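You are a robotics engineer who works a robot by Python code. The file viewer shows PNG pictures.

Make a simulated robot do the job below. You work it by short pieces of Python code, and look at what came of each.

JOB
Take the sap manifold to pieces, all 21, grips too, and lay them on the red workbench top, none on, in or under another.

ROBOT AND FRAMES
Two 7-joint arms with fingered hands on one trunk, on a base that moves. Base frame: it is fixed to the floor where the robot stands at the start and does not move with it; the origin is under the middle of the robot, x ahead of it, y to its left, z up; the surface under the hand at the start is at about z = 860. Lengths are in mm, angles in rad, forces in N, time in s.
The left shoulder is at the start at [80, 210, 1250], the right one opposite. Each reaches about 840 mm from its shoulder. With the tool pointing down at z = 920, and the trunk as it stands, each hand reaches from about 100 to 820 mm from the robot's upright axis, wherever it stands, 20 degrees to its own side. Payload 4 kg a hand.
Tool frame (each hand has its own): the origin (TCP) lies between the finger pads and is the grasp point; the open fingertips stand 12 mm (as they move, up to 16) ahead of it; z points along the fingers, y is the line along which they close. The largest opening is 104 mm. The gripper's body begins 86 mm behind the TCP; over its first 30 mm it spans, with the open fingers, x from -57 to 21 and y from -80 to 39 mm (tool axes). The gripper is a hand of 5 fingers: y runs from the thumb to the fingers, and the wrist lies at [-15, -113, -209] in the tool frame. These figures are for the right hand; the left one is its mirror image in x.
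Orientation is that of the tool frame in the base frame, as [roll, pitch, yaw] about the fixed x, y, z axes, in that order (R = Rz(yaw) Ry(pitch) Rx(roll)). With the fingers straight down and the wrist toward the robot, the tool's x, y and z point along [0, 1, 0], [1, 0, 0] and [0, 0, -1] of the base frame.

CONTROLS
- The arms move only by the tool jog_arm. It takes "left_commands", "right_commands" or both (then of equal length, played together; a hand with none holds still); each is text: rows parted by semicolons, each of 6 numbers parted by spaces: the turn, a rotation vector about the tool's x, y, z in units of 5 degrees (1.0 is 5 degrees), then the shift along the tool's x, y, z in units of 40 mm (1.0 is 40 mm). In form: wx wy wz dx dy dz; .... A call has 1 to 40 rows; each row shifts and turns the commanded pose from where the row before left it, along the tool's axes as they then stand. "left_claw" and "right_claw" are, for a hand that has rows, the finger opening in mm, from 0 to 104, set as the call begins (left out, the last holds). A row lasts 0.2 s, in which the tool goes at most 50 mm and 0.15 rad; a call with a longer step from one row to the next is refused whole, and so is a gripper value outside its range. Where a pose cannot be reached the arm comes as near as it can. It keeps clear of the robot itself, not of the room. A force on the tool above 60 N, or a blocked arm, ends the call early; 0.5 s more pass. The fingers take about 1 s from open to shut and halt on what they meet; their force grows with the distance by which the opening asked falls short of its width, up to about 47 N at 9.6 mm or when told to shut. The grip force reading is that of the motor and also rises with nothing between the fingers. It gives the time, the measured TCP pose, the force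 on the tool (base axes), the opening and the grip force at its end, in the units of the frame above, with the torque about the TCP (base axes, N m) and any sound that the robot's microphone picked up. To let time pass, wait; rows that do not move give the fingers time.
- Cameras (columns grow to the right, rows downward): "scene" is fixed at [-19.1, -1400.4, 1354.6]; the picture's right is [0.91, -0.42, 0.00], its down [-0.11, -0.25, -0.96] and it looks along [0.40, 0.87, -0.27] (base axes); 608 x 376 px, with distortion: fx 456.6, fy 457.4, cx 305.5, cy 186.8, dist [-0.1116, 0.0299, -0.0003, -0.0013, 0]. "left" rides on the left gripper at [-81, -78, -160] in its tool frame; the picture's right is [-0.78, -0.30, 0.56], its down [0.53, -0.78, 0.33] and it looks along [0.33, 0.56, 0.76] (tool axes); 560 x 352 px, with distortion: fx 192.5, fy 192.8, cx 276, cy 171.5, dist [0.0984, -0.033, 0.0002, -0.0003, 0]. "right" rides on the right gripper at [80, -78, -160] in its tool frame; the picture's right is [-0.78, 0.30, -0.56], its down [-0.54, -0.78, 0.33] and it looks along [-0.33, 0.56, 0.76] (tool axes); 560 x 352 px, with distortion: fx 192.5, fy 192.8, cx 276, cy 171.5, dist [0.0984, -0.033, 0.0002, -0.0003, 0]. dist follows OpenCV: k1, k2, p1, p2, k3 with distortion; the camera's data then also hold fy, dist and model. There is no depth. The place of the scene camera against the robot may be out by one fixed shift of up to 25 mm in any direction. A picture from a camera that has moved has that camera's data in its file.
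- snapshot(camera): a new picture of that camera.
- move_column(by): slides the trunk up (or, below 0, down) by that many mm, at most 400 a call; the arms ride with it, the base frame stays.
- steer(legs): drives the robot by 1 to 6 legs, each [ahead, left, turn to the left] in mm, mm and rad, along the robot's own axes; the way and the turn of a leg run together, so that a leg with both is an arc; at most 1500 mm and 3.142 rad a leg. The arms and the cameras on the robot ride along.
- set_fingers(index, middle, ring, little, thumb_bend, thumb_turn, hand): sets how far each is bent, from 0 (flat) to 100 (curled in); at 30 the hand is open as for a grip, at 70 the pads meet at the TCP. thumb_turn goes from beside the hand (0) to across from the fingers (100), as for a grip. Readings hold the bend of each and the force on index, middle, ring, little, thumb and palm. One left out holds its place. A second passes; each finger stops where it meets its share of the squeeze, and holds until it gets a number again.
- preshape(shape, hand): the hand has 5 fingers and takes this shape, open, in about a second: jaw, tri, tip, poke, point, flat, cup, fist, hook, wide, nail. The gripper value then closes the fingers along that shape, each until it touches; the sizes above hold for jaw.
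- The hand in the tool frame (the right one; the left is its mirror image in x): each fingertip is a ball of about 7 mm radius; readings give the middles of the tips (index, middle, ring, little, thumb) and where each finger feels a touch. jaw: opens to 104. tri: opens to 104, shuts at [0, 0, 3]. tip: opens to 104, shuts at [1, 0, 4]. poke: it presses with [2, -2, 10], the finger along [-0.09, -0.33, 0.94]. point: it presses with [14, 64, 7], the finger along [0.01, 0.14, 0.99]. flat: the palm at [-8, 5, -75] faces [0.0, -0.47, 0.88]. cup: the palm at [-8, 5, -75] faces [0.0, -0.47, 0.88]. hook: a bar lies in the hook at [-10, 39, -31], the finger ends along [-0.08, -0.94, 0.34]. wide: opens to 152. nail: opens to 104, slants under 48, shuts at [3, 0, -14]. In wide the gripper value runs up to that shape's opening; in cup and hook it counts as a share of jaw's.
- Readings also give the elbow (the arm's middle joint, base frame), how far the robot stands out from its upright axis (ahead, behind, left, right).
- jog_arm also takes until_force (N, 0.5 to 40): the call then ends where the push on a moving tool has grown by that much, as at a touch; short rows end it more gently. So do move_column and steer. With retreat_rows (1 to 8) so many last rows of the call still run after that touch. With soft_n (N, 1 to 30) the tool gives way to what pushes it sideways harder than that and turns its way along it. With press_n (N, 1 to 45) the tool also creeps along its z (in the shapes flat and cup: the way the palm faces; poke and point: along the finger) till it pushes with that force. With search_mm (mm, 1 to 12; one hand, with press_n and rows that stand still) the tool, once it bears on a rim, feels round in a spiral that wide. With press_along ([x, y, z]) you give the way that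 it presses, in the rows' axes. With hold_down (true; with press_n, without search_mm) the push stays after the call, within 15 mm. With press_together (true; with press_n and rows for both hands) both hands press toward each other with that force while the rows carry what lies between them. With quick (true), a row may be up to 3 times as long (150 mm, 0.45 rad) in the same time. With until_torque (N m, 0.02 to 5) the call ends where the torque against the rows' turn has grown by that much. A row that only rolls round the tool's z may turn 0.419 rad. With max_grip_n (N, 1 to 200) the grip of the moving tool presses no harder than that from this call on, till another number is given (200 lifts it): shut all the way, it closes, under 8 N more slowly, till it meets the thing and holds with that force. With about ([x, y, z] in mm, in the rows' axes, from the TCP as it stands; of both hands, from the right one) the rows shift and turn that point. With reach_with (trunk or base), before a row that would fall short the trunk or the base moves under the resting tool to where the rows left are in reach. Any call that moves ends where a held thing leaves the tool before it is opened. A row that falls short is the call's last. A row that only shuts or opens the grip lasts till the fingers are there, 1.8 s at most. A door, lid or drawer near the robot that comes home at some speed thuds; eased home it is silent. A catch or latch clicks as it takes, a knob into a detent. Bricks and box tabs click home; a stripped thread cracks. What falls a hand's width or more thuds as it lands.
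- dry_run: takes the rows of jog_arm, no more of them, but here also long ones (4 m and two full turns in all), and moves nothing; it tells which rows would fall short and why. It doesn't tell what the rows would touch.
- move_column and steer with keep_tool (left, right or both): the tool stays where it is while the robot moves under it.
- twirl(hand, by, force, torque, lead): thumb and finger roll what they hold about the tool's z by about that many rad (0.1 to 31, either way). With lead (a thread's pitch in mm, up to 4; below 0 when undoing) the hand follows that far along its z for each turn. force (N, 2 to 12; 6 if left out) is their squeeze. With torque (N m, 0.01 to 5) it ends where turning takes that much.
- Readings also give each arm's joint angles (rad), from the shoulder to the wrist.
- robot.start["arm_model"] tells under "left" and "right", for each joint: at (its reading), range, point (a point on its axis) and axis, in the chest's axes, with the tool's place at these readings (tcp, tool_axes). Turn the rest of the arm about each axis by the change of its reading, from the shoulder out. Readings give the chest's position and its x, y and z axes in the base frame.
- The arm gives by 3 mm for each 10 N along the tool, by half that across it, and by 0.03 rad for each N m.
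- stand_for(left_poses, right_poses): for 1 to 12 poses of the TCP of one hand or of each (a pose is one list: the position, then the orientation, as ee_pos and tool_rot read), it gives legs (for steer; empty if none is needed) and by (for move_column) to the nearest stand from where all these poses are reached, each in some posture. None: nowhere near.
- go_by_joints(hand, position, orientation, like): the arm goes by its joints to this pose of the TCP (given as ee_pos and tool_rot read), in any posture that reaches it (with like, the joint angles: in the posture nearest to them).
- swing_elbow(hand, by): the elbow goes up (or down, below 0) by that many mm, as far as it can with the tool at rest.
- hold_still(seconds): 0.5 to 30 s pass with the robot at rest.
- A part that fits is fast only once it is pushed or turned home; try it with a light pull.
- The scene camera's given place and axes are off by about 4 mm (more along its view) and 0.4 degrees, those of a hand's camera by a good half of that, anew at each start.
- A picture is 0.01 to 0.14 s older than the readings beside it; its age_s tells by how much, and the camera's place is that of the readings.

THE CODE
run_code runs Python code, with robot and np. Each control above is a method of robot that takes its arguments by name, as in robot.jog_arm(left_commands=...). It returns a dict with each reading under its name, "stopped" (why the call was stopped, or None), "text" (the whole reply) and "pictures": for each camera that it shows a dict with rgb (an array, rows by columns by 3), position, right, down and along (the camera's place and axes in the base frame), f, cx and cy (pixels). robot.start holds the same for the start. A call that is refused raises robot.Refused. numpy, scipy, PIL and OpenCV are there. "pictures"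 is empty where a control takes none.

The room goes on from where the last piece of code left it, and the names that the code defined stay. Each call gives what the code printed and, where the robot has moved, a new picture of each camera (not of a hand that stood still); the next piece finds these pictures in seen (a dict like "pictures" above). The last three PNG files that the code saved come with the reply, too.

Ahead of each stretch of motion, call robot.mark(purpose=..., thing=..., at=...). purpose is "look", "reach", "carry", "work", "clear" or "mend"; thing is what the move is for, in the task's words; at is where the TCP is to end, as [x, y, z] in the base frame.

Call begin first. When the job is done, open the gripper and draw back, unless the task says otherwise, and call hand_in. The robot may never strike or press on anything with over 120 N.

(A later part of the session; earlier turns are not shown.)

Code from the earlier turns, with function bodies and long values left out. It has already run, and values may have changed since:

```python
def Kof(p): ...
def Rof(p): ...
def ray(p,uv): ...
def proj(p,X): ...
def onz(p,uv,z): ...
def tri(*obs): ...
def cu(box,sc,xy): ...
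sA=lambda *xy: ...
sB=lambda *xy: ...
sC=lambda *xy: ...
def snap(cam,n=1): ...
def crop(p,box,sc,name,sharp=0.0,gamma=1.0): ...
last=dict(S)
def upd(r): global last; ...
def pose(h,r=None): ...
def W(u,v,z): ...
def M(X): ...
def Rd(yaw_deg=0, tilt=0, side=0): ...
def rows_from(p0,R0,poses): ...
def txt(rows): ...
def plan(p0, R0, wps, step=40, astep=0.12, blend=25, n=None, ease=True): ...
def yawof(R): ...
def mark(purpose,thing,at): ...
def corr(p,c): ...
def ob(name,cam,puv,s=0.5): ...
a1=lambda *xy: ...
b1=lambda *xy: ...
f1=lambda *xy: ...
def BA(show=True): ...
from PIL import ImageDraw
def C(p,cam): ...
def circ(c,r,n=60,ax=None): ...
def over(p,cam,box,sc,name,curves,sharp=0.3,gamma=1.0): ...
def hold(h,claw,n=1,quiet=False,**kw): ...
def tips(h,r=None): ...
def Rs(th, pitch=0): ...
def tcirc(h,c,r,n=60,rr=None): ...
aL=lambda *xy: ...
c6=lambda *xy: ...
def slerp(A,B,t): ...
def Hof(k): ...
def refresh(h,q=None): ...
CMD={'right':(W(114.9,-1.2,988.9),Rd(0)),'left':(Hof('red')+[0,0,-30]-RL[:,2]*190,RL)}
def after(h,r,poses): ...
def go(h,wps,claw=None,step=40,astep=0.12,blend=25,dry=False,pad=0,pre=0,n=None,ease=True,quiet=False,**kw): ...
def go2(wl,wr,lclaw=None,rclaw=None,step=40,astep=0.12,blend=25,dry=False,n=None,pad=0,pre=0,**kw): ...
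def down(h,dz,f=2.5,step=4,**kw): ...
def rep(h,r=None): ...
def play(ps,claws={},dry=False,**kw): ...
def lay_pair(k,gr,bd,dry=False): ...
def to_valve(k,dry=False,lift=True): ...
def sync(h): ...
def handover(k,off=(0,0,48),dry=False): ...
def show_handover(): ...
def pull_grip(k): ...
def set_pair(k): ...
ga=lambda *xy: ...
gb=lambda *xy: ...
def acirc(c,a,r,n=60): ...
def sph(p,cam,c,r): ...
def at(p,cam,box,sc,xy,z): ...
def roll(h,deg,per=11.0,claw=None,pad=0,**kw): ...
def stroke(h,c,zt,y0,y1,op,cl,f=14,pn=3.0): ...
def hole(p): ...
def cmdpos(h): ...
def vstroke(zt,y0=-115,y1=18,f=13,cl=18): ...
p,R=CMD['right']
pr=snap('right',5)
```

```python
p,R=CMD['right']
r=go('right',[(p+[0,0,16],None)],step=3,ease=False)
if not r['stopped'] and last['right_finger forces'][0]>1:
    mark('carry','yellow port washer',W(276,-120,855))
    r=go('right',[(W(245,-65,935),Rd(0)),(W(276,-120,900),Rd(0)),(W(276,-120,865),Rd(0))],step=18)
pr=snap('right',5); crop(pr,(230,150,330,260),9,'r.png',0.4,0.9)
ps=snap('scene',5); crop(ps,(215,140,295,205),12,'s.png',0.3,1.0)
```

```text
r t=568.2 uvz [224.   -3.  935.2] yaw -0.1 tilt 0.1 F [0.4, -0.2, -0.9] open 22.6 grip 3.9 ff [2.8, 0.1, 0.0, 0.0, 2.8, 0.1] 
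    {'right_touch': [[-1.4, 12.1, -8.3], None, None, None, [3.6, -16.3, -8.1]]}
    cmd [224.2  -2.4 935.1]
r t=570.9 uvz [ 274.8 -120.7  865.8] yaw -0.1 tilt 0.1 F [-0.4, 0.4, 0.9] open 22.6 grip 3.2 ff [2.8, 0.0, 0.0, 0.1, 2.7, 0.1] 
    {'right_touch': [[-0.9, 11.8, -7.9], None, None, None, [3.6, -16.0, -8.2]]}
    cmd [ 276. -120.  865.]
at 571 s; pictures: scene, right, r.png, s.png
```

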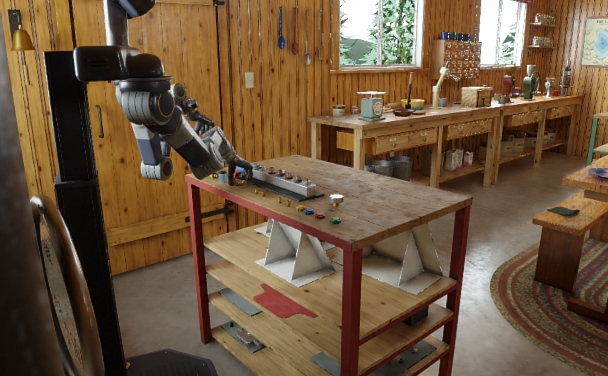

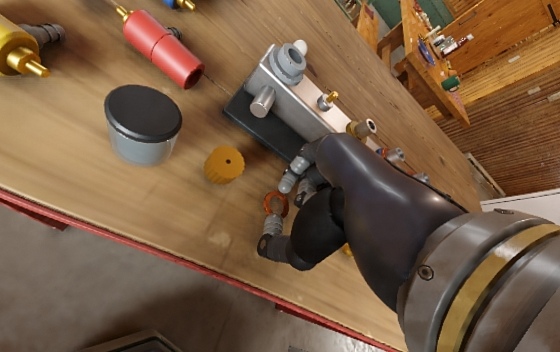

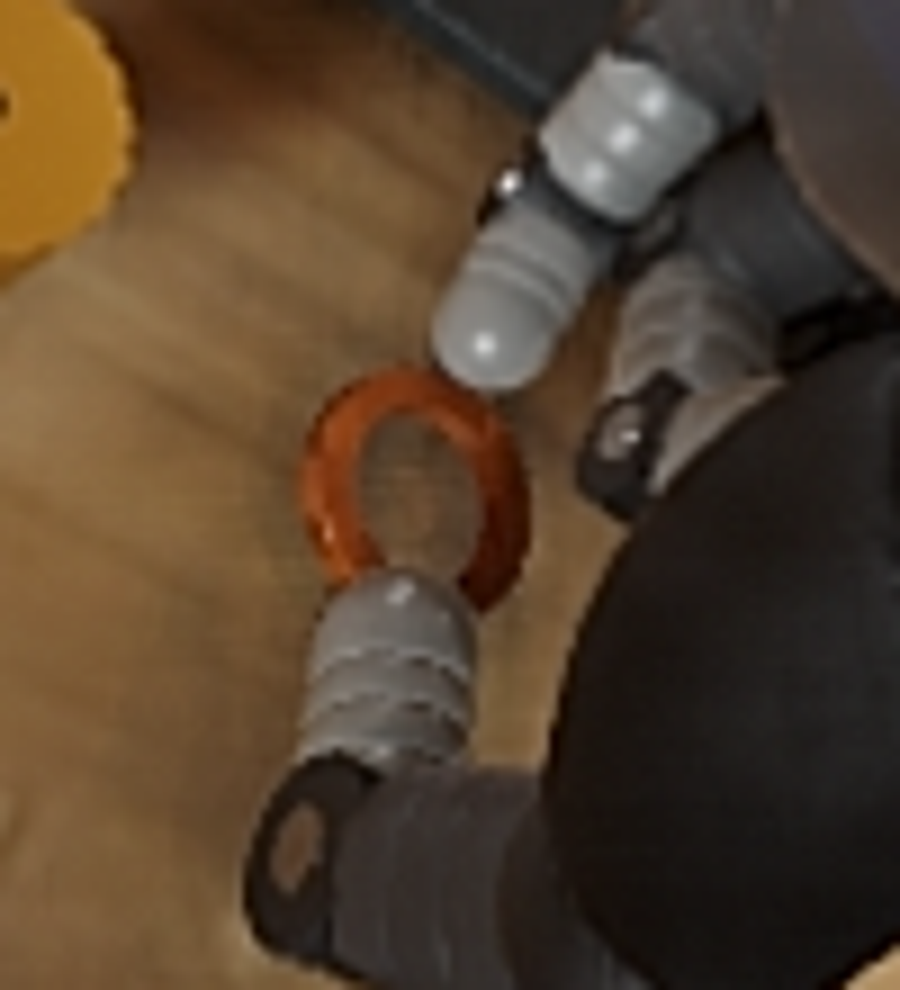

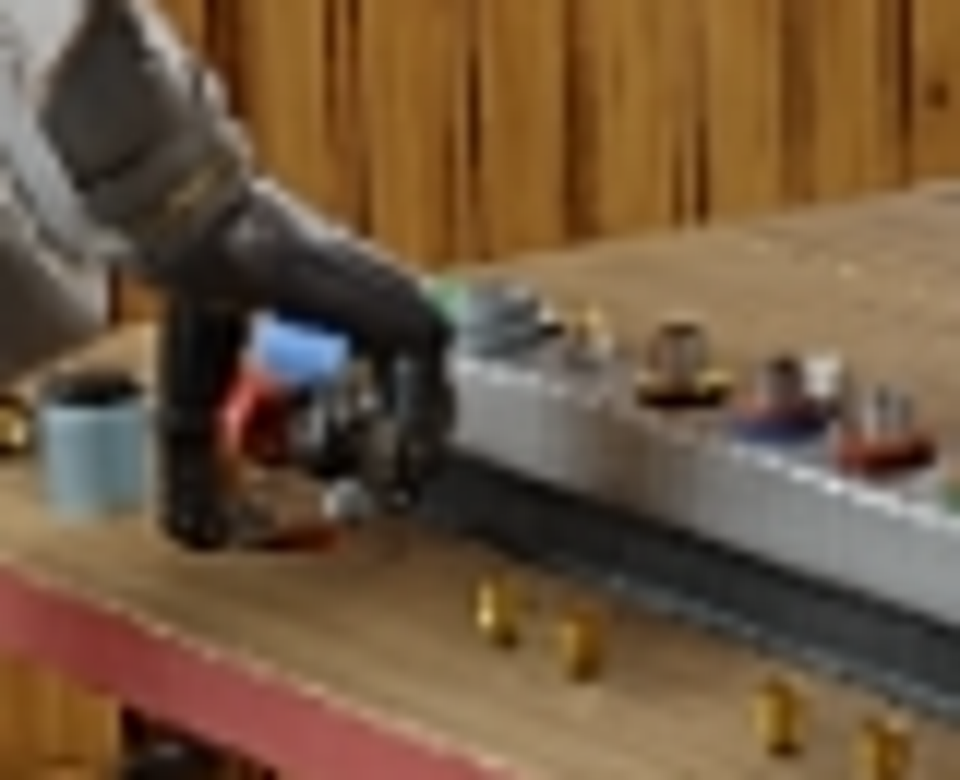

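```python
r=down('right',14,f=1.5,step=2)
if r['stopped'] and 'changed by' in r['stopped']:
    mark('clear','yellow port washer',W(276,-120,900))
    r=hold('right',41,n=2)
    pr=snap('right',2); crop(pr,(230,150,330,260),6,'r0.png',0.3,0.9)
    mark('reach','blue port washer',W(167.5,-4,907))
    r=go('right',[(W(276,-120,905),Rd(0)),(W(230,-85,950),Rd(0)),(W(167.5,-4,950),Rd(0)),(W(167.5,-4,918),Rd(0))],step=28,blend=15)
    pr=snap('right',5)
    c=(167.8,-4.6); box=(245,165,315,245)
    cv=[(circ(W(*c,931),8.8),'lime'),(circ(W(*c,908.5),16.3),'cyan'),(circ(W(*c,917.5),14),'magenta')]
    over(pr,'right',box,12,'r.png',cv,sharp=0.4)
```

```text
r t=572.9 uvz [ 276.1 -120.3  855. ] yaw -0.1 tilt 0.1 F [0.1, -0.6, 0.3] open 22.7 grip 2.7 ff [3.2, 0.0, 0.0, 0.0, 3.0, 0.0] STOP: stopped in row 7 (right hand): the force on the tool changed by as much as was asked; the commanded pose now l
    {'right_touch': [[-1.9, 12.7, -8.0], None, None, None, [3.5, -16.0, -7.4]]}
    cmd [ 276. -120.  855.]
r t=574.4 uvz [ 276.2 -120.2  855.1] yaw -0.1 tilt 0.1 F [0.14, -0.16, 0.02] open 40.4 grip 0.0 ff [0.0, 0.0, 0.0, 0.1, 0.0, 0.0] 
r t=576.9 uvz [164.8  -3.9 918.2] yaw -0.1 tilt 0.2 F [1.1, 1.0, 0.6] open 40.4 grip 0.0 ff [0.0, 0.1, 0.1, 0.0, 0.0, 0.0] 
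    cmd [167.5  -4.  918. ]
at 577 s; pictures: scene, right, r0.png, r.png
```

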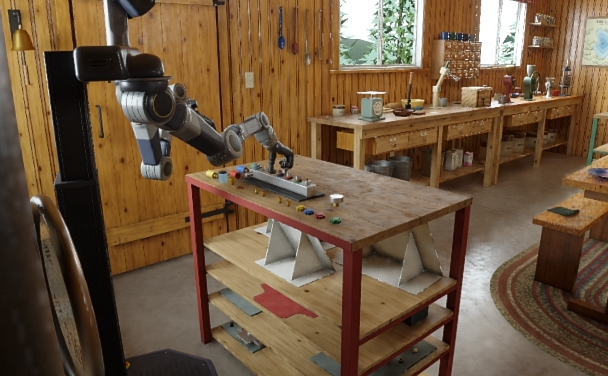

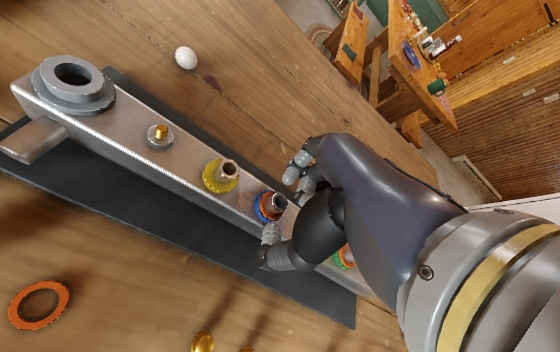

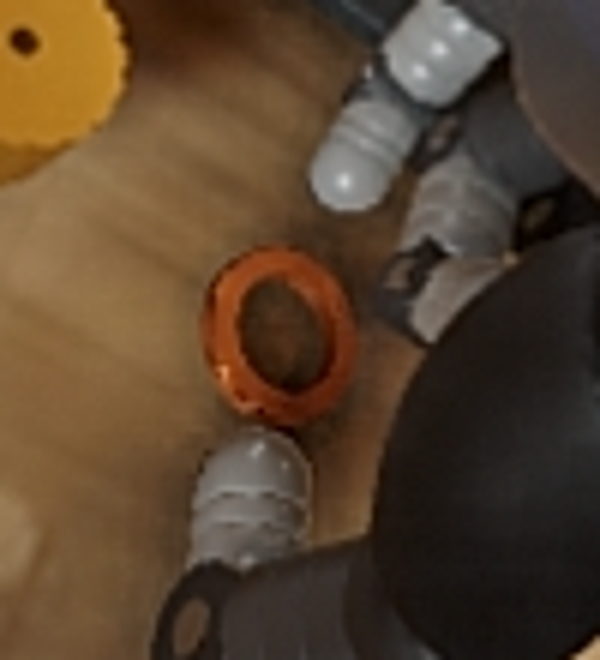

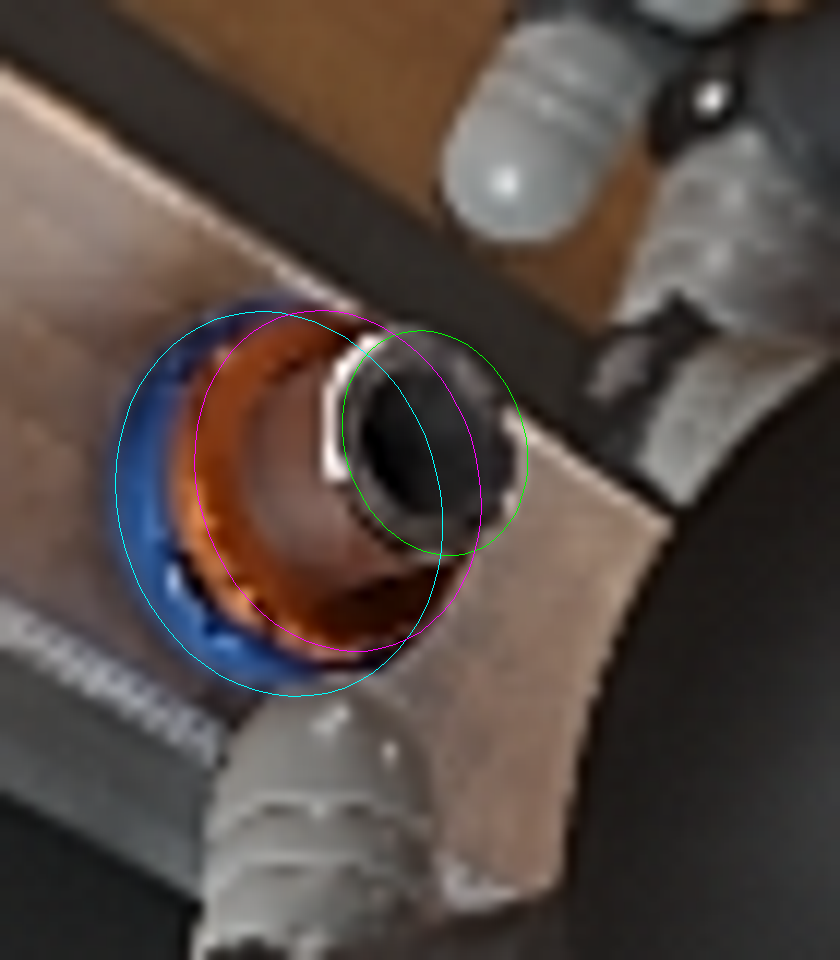

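```python
r=go('right',[(W(169.8,-4.2,913),Rd(0))],step=5,n=1)
r=down('right',9,f=1.5,step=2)
pr=snap('right',5); im=crop(pr,(250,160,320,245),11,'r.png',0.4,0.9)
d=ImageDraw.Draw(im); d.ellipse([412-4,448-4,412+4,448+4],outline='lime'); im.save('r.png')
```

```text
r t=577.3 uvz [169.   -5.5 912. ] yaw 0.0 tilt 0.1 F [0.3, -0.9, 0.0] open 40.4 grip 0.1 ff [0.0, 0.0, 0.0, 0.0, 0.0, 0.0] 
    cmd [169.8  -4.2 913. ]
r t=578.8 uvz [167.8  -5.1 908.5] yaw -0.1 tilt 0.2 F [0.4, 0.1, 0.5] open 40.4 grip 0.0 ff [0.1, 0.7, 0.0, 0.0, 0.0, 0.1] STOP: stopped in row 5 (right hand): the force on the tool changed by as much as was asked; the commanded pose now l
    {'right_touch': [None, [-7.6, 1.9, -24.2], None, None, None]}
    cmd [169.8  -4.2 908.5]
at 579 s; pictures: scene, right, r.png
```

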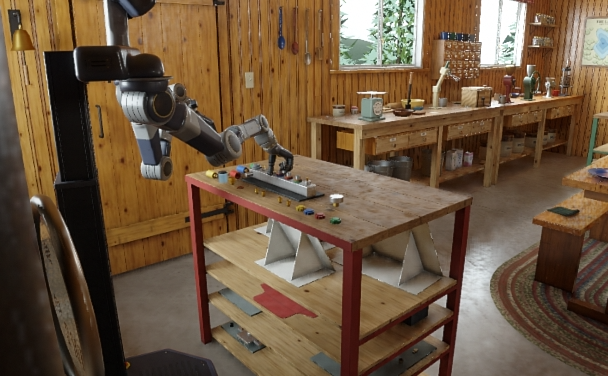

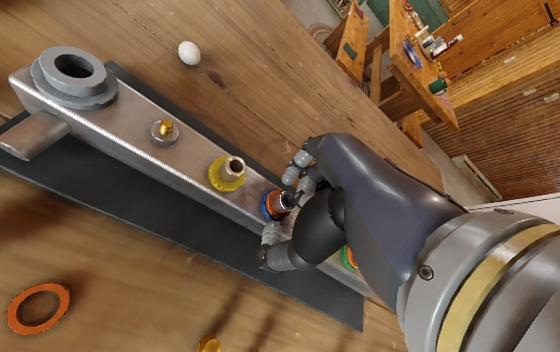

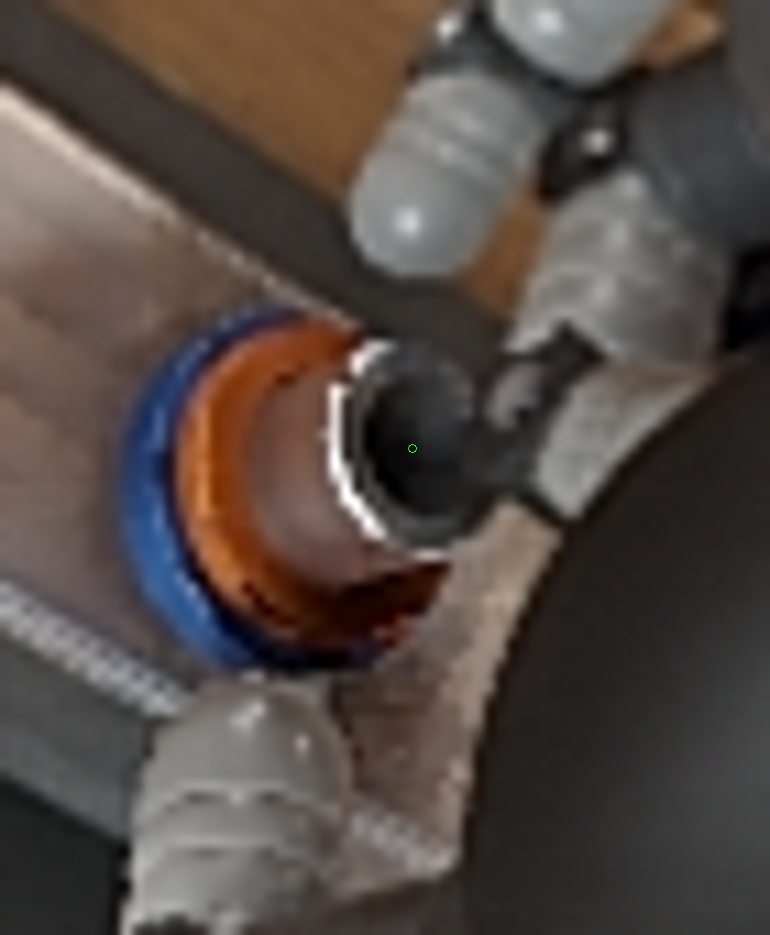

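```python
p,R=CMD['right']
r=go('right',[(p+W(-1,0,0)-W(0,0,0),None)],n=1,pad=3,claw=21,max_grip_n=5)
mark('carry','blue port washer',W(230,-120,855))
p,R=CMD['right']
r=go('right',[(p+[0,0,5],None)],step=0.7,ease=False)
pr=snap('right',5); crop(pr,(250,160,320,245),11,'r.png',0.4,0.9)
```

```text
r t=580.6 uvz [166.3  -5.2 908.3] yaw -0.1 tilt 0.1 F [-0.41, -0.35, 2.44] open 22.9 grip 4.9 ff [6.1, 0.0, 0.0, 0.0, 6.4, 0.0] 
    {'right_touch': [[1.0, 13.0, -8.8], None, None, None, [1.3, -14.6, -8.5]]}
    cmd [168.8  -4.2 908.5]
r t=582.7 uvz [166.9  -5.1 913.8] yaw -0.1 tilt 0.1 F [0.3, -0.3, 0.3] open 22.1 grip 5.5 ff [5.1, 0.0, 0.0, 0.1, 4.9, 0.0] 
    {'right_touch': [[-0.5, 13.0, -7.7], None, None, None, [0.6, -14.7, -9.8]]}
    cmd [168.8  -4.2 913.5]
at 583 s; pictures: scene, right, r.png
```

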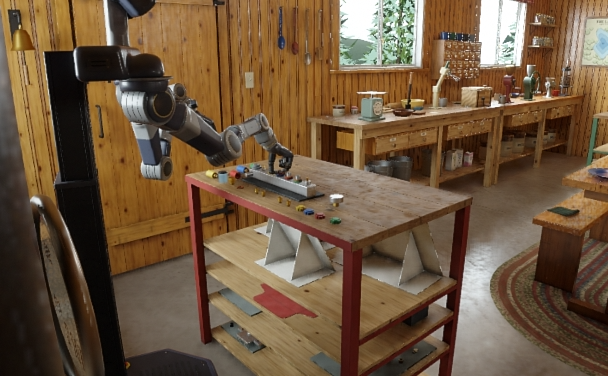

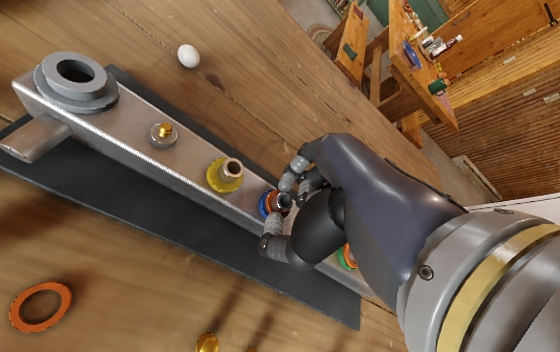

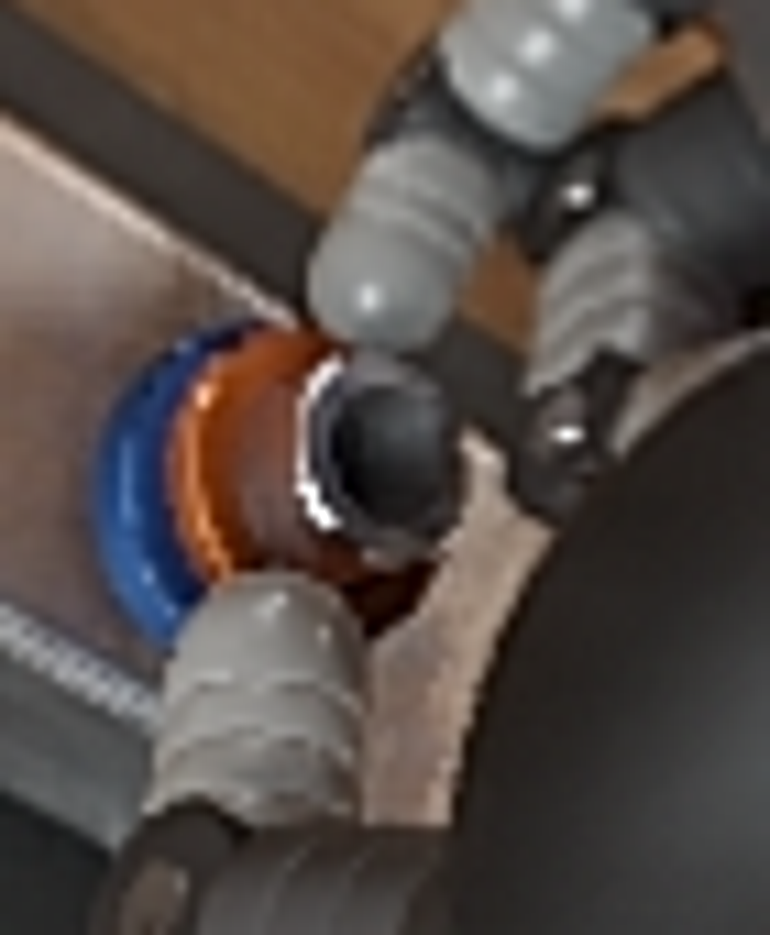

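```python
p,R=CMD['right']
r=go('right',[(p+[0,0,22]+W(0.7,0,0)-W(0,0,0),None)],step=2.5,ease=False)
if not r['stopped'] and last['right_finger forces'][0]>1:
    r=go('right',[(W(200,-65,935),Rd(0)),(W(231,-120,905),Rd(0)),(W(231,-120,863),Rd(0))],step=20)
    if not r['stopped'] and last['right_finger forces'][0]>1:
        r=down('right',14,f=1.5,step=2)
pr=snap('right',5); crop(pr,(230,150,330,260),9,'r.png',0.4,0.9)
ps=snap('scene',5); crop(ps,(215,140,295,205),12,'s.png',0.3,1.0)
```

```text
r t=585.0 uvz [169.   -5.9 934.1] yaw -0.1 tilt 0.1 F [-0.2, -0.7, -0.1] open 22.3 grip 4.8 ff [5.2, 0.0, 0.0, 0.1, 5.1, 0.1] 
    {'right_touch': [[0.0, 12.5, -8.3], None, None, None, [0.8, -14.7, -8.9]]}
    cmd [169.5  -4.2 935.5]
r t=588.0 uvz [ 230.2 -120.8  861.6] yaw -0.1 tilt 0.1 F [0.2, 1.0, 0.4] open 22.3 grip 5.1 ff [5.1, 0.1, 0.0, 0.0, 5.1, 0.0] 
    {'right_touch': [[1.1, 13.9, -7.4], None, None, None, [1.2, -15.0, -9.1]]}
    cmd [ 231. -120.  863.]
r t=589.9 uvz [ 230.5 -121.2  854.4] yaw -0.1 tilt 0.2 F [0.1, -0.5, 1.1] open 22.8 grip 5.5 ff [5.4, 0.0, 0.1, 0.0, 5.4, 0.1] STOP: stopped in row 7 (right hand): the force on the tool changed by as much as was asked; the commanded pose now l
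    {'right_touch': [[-0.2, 13.2, -9.3], None, None, None, [0.8, -15.2, -9.1]]}
    cmd [ 231.  -120.   854.4]
at 590 s; pictures: scene, right, r.png, s.png
```

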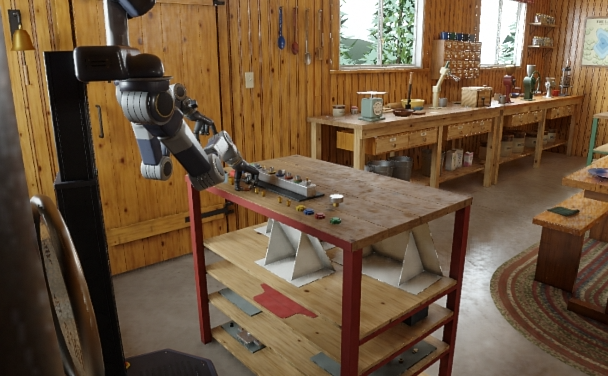

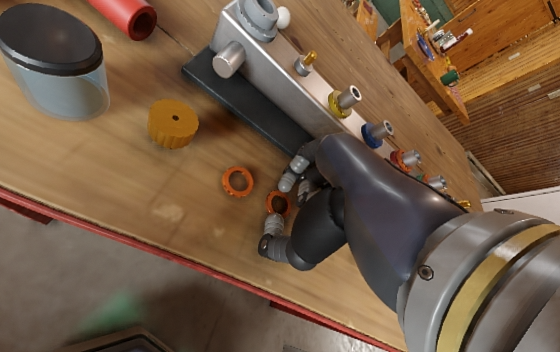

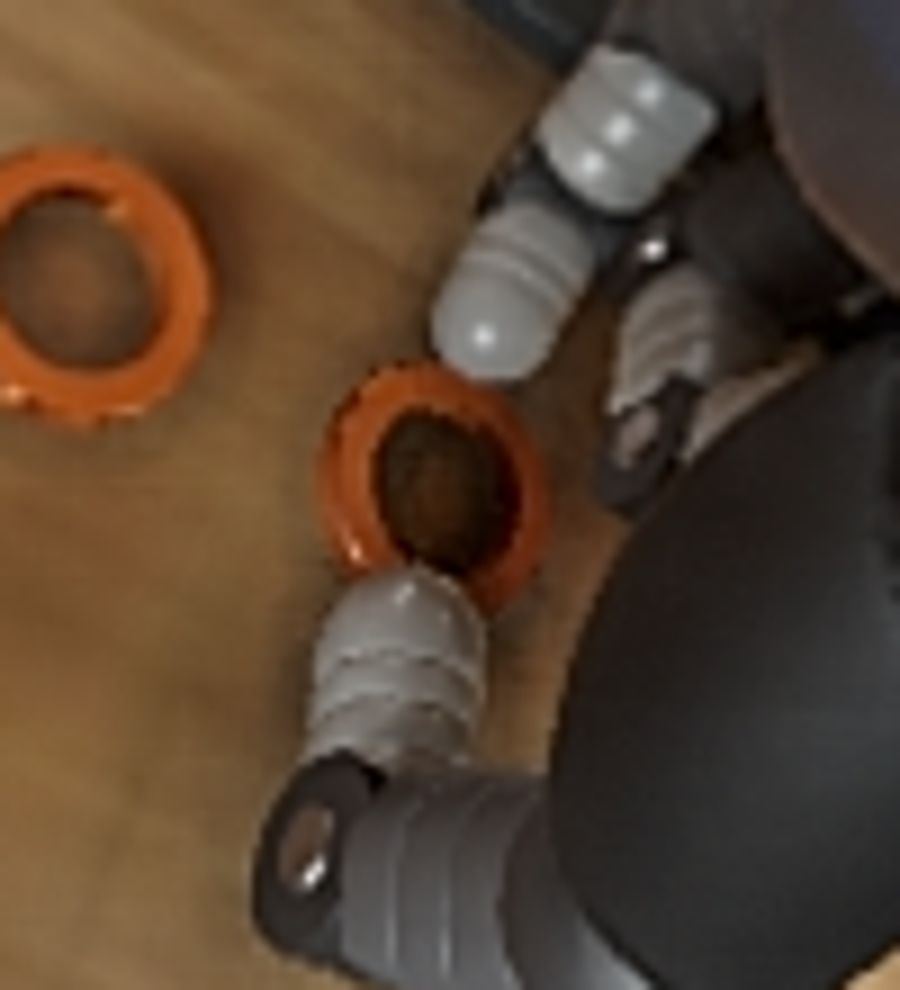

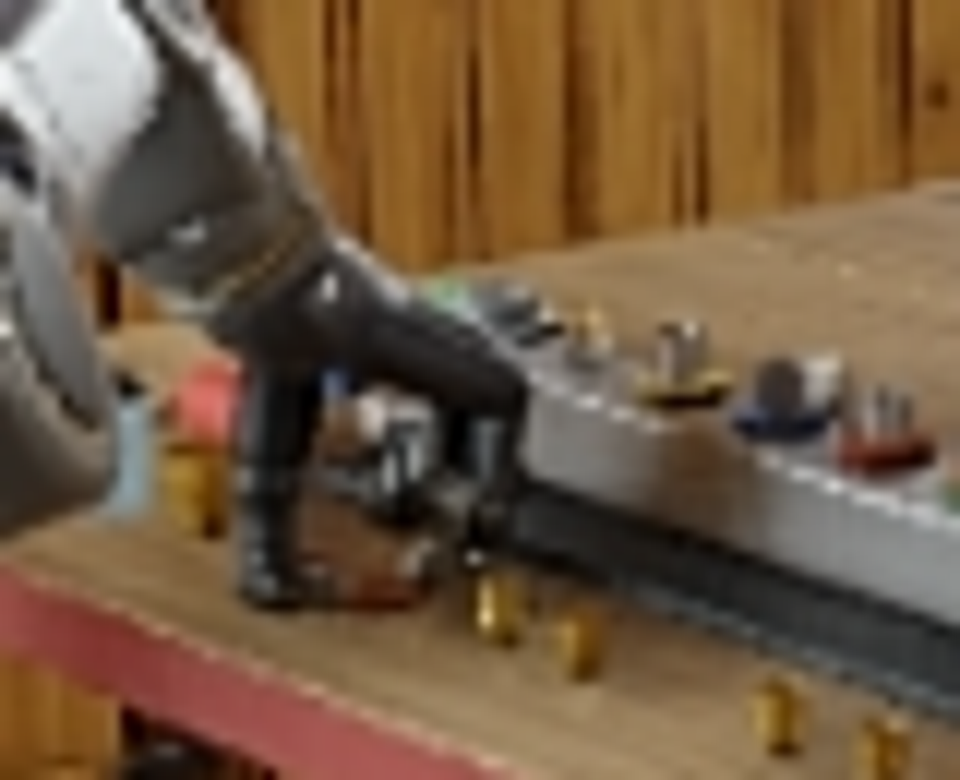

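```python
mark('clear','blue port washer',W(231,-120,900))
r=hold('right',41,n=2)
mark('reach','red port washer',W(112.3,-5.5,908))
r=go('right',[(W(231,-120,908),Rd(0)),(W(180,-85,950),Rd(0)),(W(112.3,-5.5,950),Rd(0)),(W(112.3,-5.5,914),Rd(0))],step=28,blend=15)
pr=snap('right',5)
c=(112,-6); box=(250,160,320,245)
cv=[(circ(W(*c,931.5),8.8),'lime'),(circ(W(*c,908.5),16.3),'cyan'),(circ(W(*c,917.5),14),'magenta')]
over(pr,'right',box,11,'r.png',cv,sharp=0.4)
```

```text
r t=591.5 uvz [ 230.4 -121.1  854.3] yaw -0.1 tilt 0.1 F [0.08, -0.15, 0.16] open 41.2 grip 0.1 ff [0.0, 0.0, 0.0, 0.0, 0.0, 0.1] 
r t=594.1 uvz [111.8  -6.7 912.6] yaw -0.1 tilt 0.2 F [0.6, -0.2, -0.2] open 41.2 grip 0.1 ff [0.1, 0.0, 0.0, 0.0, 0.1, 0.0] 
    cmd [112.3  -5.5 914. ]
at 594 s; pictures: scene, right, r.png
```

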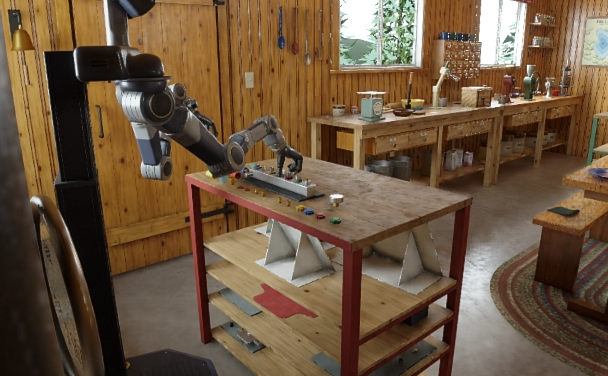

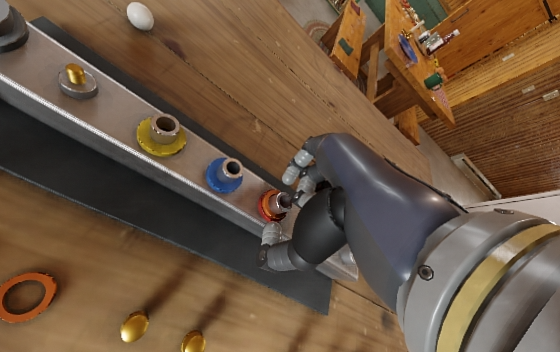

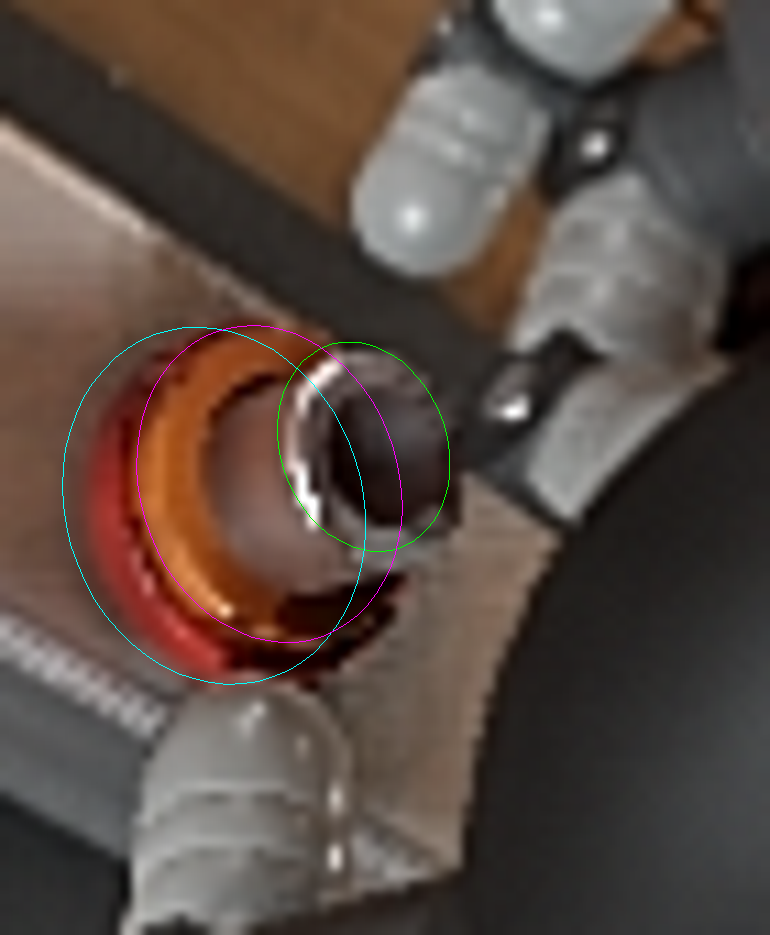

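```python
r=down('right',10,f=1.5,step=2)
pr=snap('right',3); im=crop(pr,(250,160,320,245),8,'r0.png',0.4,0.9)
d=ImageDraw.Draw(im); x,y=412*8/11,448*8/11; d.ellipse([x-4,y-4,x+4,y+4],outline='lime'); im.save('r0.png')
if r['stopped'] and 'changed by' in r['stopped']:
    r=hold('right',21,n=4,max_grip_n=5)
    mark('carry','red port washer',W(112,105,855))
    p,R=CMD['right']
    r=go('right',[(p+[0,0,5],None)],step=0.7,ease=False)
pr=snap('right',5); crop(pr,(250,160,320,245),11,'r.png',0.4,0.9)
```

```text
r t=595.6 uvz [110.5  -5.9 908.2] yaw -0.1 tilt 0.1 F [0.6, 0.0, -0.1] open 41.2 grip 0.0 ff [0.0, 0.9, 0.0, 0.1, 0.0, 0.1] STOP: stopped in row 5 (right hand): the force on the tool changed by as much as was asked; the commanded pose now l
    {'right_touch': [None, [-7.7, 2.2, -24.1], None, None, None]}
    cmd [112.3  -5.5 908.2]
r t=597.7 uvz [112.7  -5.4 908.7] yaw -0.1 tilt 0.1 F [-0.52, -0.71, 1.49] open 23.3 grip 5.6 ff [4.6, 0.0, 0.0, 0.0, 5.8, 0.0] 
    {'right_touch': [[1.1, 12.8, -9.1], None, None, None, [2.9, -14.7, -10.1]]}
r t=599.7 uvz [110.4  -6.3 913.9] yaw -0.1 tilt 0.1 F [-0.3, 0.6, -0.7] open 24.4 grip 2.6 ff [2.4, 0.0, 0.1, 0.0, 2.4, 0.1] 
    {'right_touch': [[0.8, 12.8, -9.0], None, None, None, [3.2, -15.0, -9.8]]}
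    cmd [112.3  -5.5 913.2]
at 600 s; pictures: scene, right, r0.png, r.png
```

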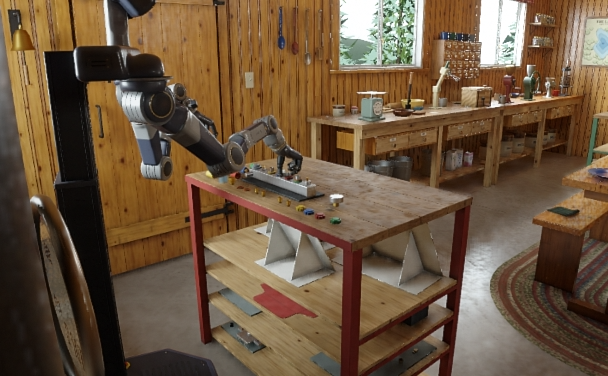

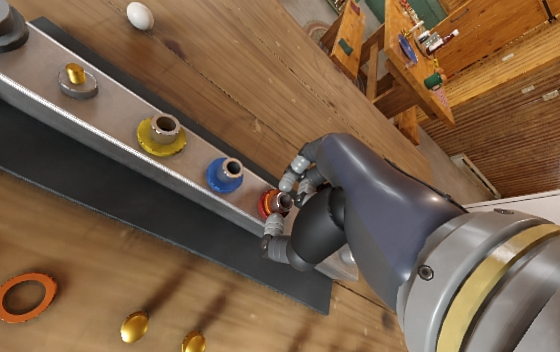

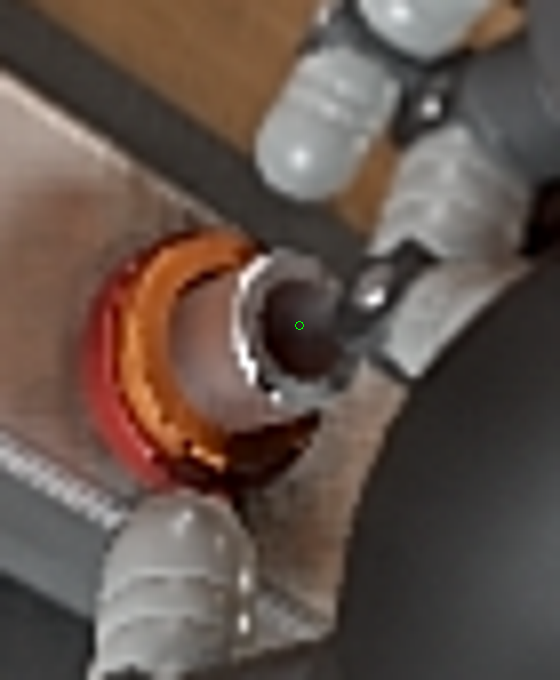

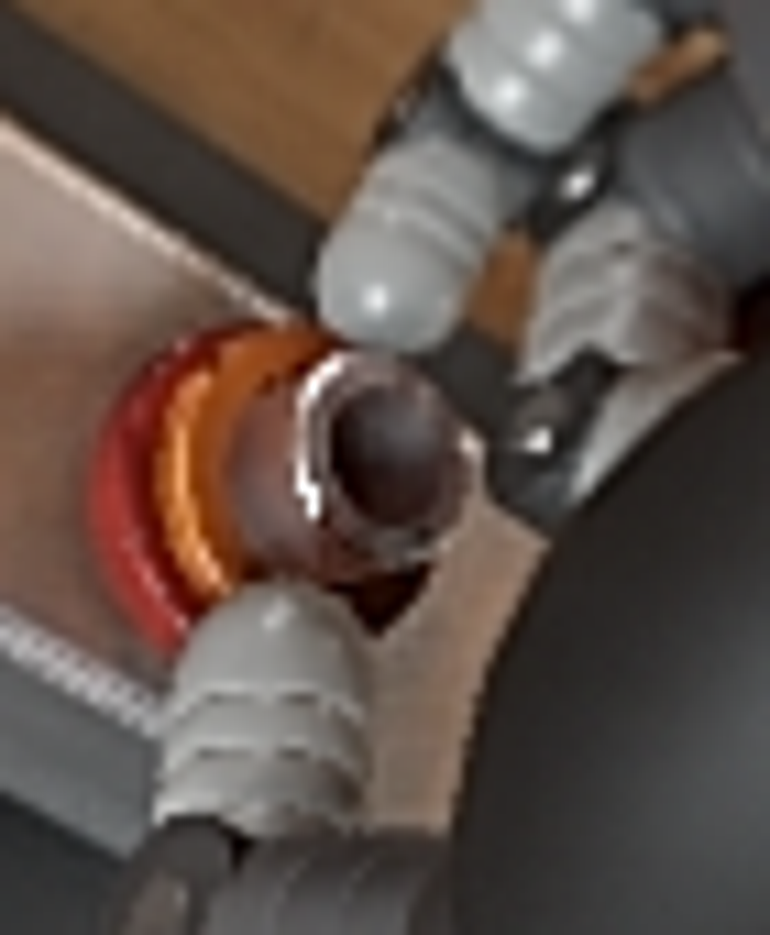

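```python
p,R=CMD['right']
d=go('right',[(p+[0,0,22],None),(W(112,80,935),Rd(0)),(W(112,130,905),Rd(0)),(W(112,130,850),Rd(0))],dry=True)
if 'every row is in reach' in d['text']:
    mark('carry','red port washer',W(112,130,855))
    r=go('right',[(p+[0,0,22],None)],step=2.5,ease=False)
    if not r['stopped'] and last['right_finger forces'][0]>1:
        r=go('right',[(W(112,85,936),Rd(0)),(W(112,130,905),Rd(0)),(W(112,130,864),Rd(0))],step=20)
        if not r['stopped'] and last['right_finger forces'][0]>1:
            r=down('right',15,f=1.5,step=2)
pr=snap('right',5); crop(pr,(230,150,330,260),9,'r.png',0.4,0.9)
ps=snap('scene',5); crop(ps,(260,130,360,210),10,'s.png',0.3,1.0)
```

```text
7 right hand would fall short: row 4, 5, 6 (row 4: joint 4 at its end (1 is at the shoulder); short by 37.0 mm and 0.0 rad; no clear posture reaches the last pose from here; it does with the base 71.0 mm ahead and 71.0 to the left and the trunk moved by -150.0; with reach_with the robot looks for a place from which the rows are in reach)
right fingertips at the last pose, as now bent (base frame): [[751.0, 198.0, 863.0], [733.0, 181.0, 903.0], [736.0, 165.0, 911.0], [738.0, 153.0, 916.0], [714.0, 186.0, 864.0]]
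at 600 s; pictures: scene, r.png, s.png
```

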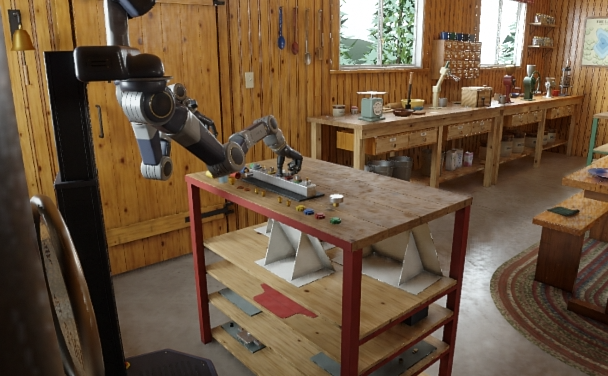

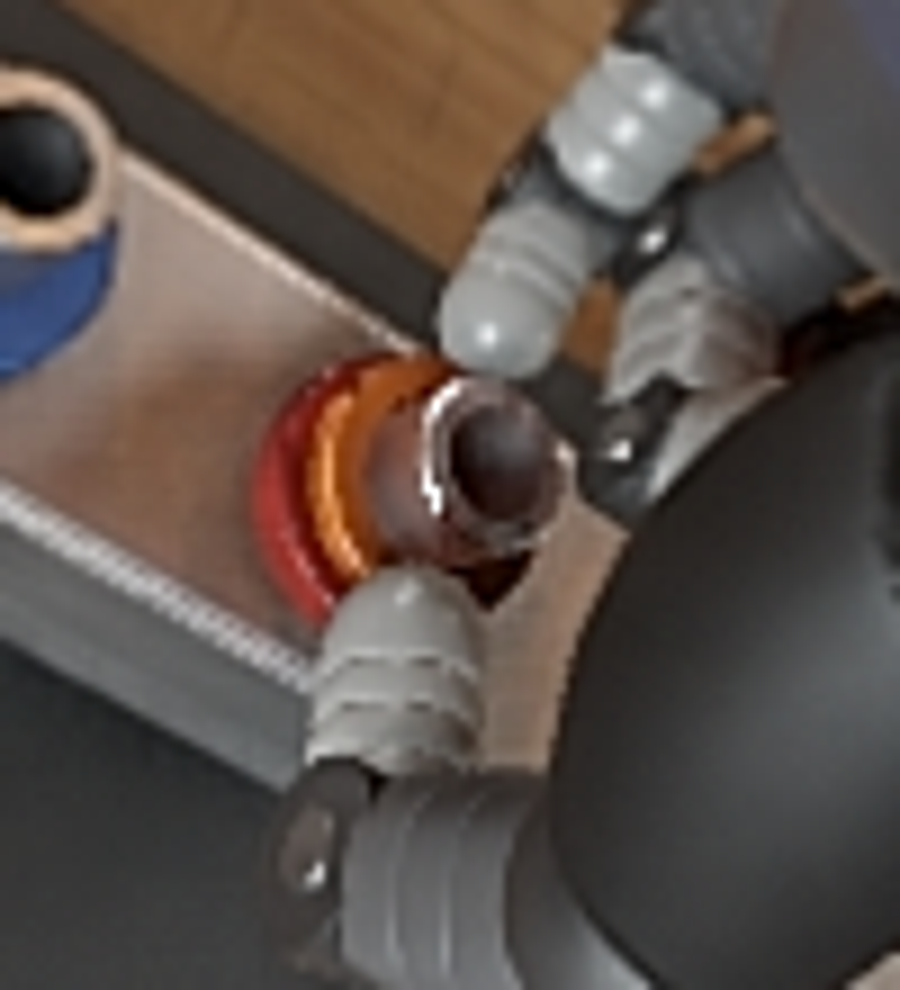

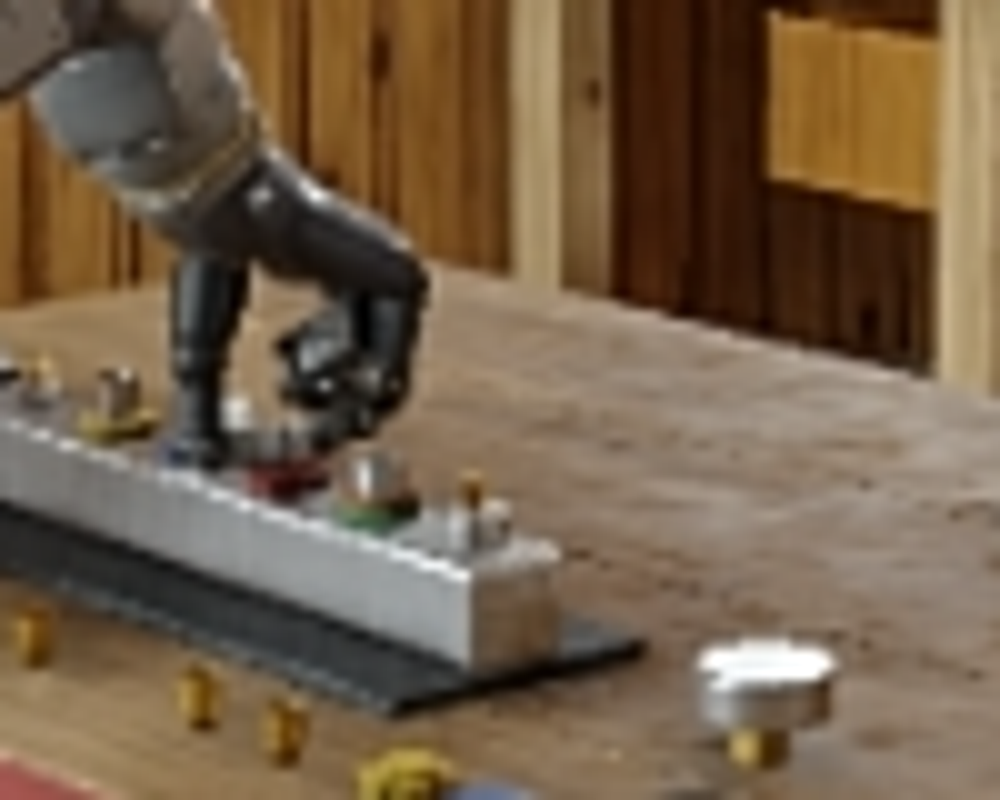

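```python
p,R=CMD['right']
mark('carry','red port washer',W(72,-120,855))
r=go('right',[(p+[0,0,22],None)],step=2.5,ease=False)
if not r['stopped'] and last['right_finger forces'][0]>1:
    r=go('right',[(W(88,-70,936),Rd(0)),(W(72,-120,910),Rd(0)),(W(72,-120,864),Rd(0))],step=20,blend=15)
    if not r['stopped'] and last['right_finger forces'][0]>1:
        r=down('right',15,f=1.5,step=2)
pr=snap('right',5); crop(pr,(230,150,330,260),9,'r.png',0.4,0.9)
ps=snap('scene',5); crop(ps,(240,150,340,230),10,'s.png',0.3,1.0)
for uv in [(-10,110),(-50,110),(-70,100),(-30,115)]:
    d=go('right',[(W(56,-7,935),Rd(0)),(W(*uv,935),Rd(0)),(W(*uv,850),Rd(0))],dry=True)
```

```text
r t=601.7 uvz [111.7  -5.3 934.3] yaw -0.1 tilt 0.1 F [-0.4, 0.6, 0.5] open 24.4 grip 3.4 ff [2.4, 0.0, 0.1, 0.0, 2.3, 0.0] 
    {'right_touch': [[0.4, 12.6, -8.3], None, None, None, [3.4, -15.1, -9.5]]}
    cmd [112.3  -5.5 935.2]
r t=604.1 uvz [  71.4 -121.6  862.9] yaw -0.1 tilt 0.2 F [0.3, -0.9, -0.8] open 24.4 grip 3.2 ff [2.2, 0.0, 0.1, 0.1, 2.1, 0.0] 
    {'right_touch': [[-0.3, 13.2, -9.0], None, None, None, [2.9, -16.1, -10.0]]}
    cmd [  72. -120.  864.]
r t=606.1 uvz [  70.8 -122.3  852.3] yaw -0.1 tilt 0.2 F [0.1, -0.2, -0.8] open 24.4 grip 3.4 ff [2.1, 0.1, 0.0, 0.1, 2.2, 0.1] STOP: stopped in row 7 (right hand): the force on the tool changed by as much as was asked; the commanded pose now l
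    {'right_touch': [[0.2, 12.3, -10.2], None, None, None, [2.2, -14.8, -9.0]]}
    cmd [  72.  -120.   852.3]
10 right hand would fall short: row 8, 9, 10 (row 8: joint 4 at its end (1 is at the shoulder); short by 35.0 mm and 0.0 rad; no clear posture reaches the last pose from here; it does with the base 100.0 mm ahead and 0.0 to the left; with reach_with the robot looks for a place from which the rows are in reach)
right fingertips at the last pose, as now bent (base frame): [[765.0, 75.0, 864.0], [747.0, 59.0, 904.0], [750.0, 42.0, 912.0], [752.0, 30.0, 917.0], [728.0, 64.0, 866.0]]
11 right hand would fall short: row 9, 10, 11 (row 9: joint 4 at its end (1 is at the shoulder); short by 35.0 mm and 0.0 rad; no clear posture reaches the last pose from here; it does with the base 100.0 mm ahead and 0.0 to the left; with reach_with the robot looks for a place from which the rows are in reach)
right fingertips at the last pose, as now bent (base frame): [[776.0, 37.0, 864.0], [758.0, 20.0, 904.0], [761.0, 3.0, 912.0], [763.0, -9.0, 917.0], [739.0, 25.0, 866.0]]
11 right hand would fall short: row 9, 10, 11 (row 9: joint 4 at its end (1 is at the shoulder); short by 17.0 mm and 0.0 rad; the last pose is in reach with the trunk moved by -150.0 mm; with reach_with the robot looks for a place from which the rows are in reach)
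right fingertips at the last pose, as now bent (base frame): [[772.0, 15.0, 864.0], [754.0, -2.0, 904.0], [757.0, -19.0, 912.0], [759.0, -30.0, 917.0], [735.0, 3.0, 866.0]]
11 right hand would fall short: row 8, 9, 10, 11 (row 8: joint 4 at its end (1 is at the shoulder); short by 13.0 mm and 0.0 rad; no clear posture reaches the last pose from here; it does with the base 100.0 mm ahead and 0.0 to the left; with reach_with the robot looks for a place from which the rows are in reach)
right fingertips at the last pose, as now bent (base frame): [[776.0, 57.0, 864.0], [758.0, 41.0, 904.0], [760.0, 24.0, 912.0], [763.0, 12.0, 917.0], [738.0, 46.0, 866.0]]
at 606 s; pictures: scene, right, r.png, s.png
```

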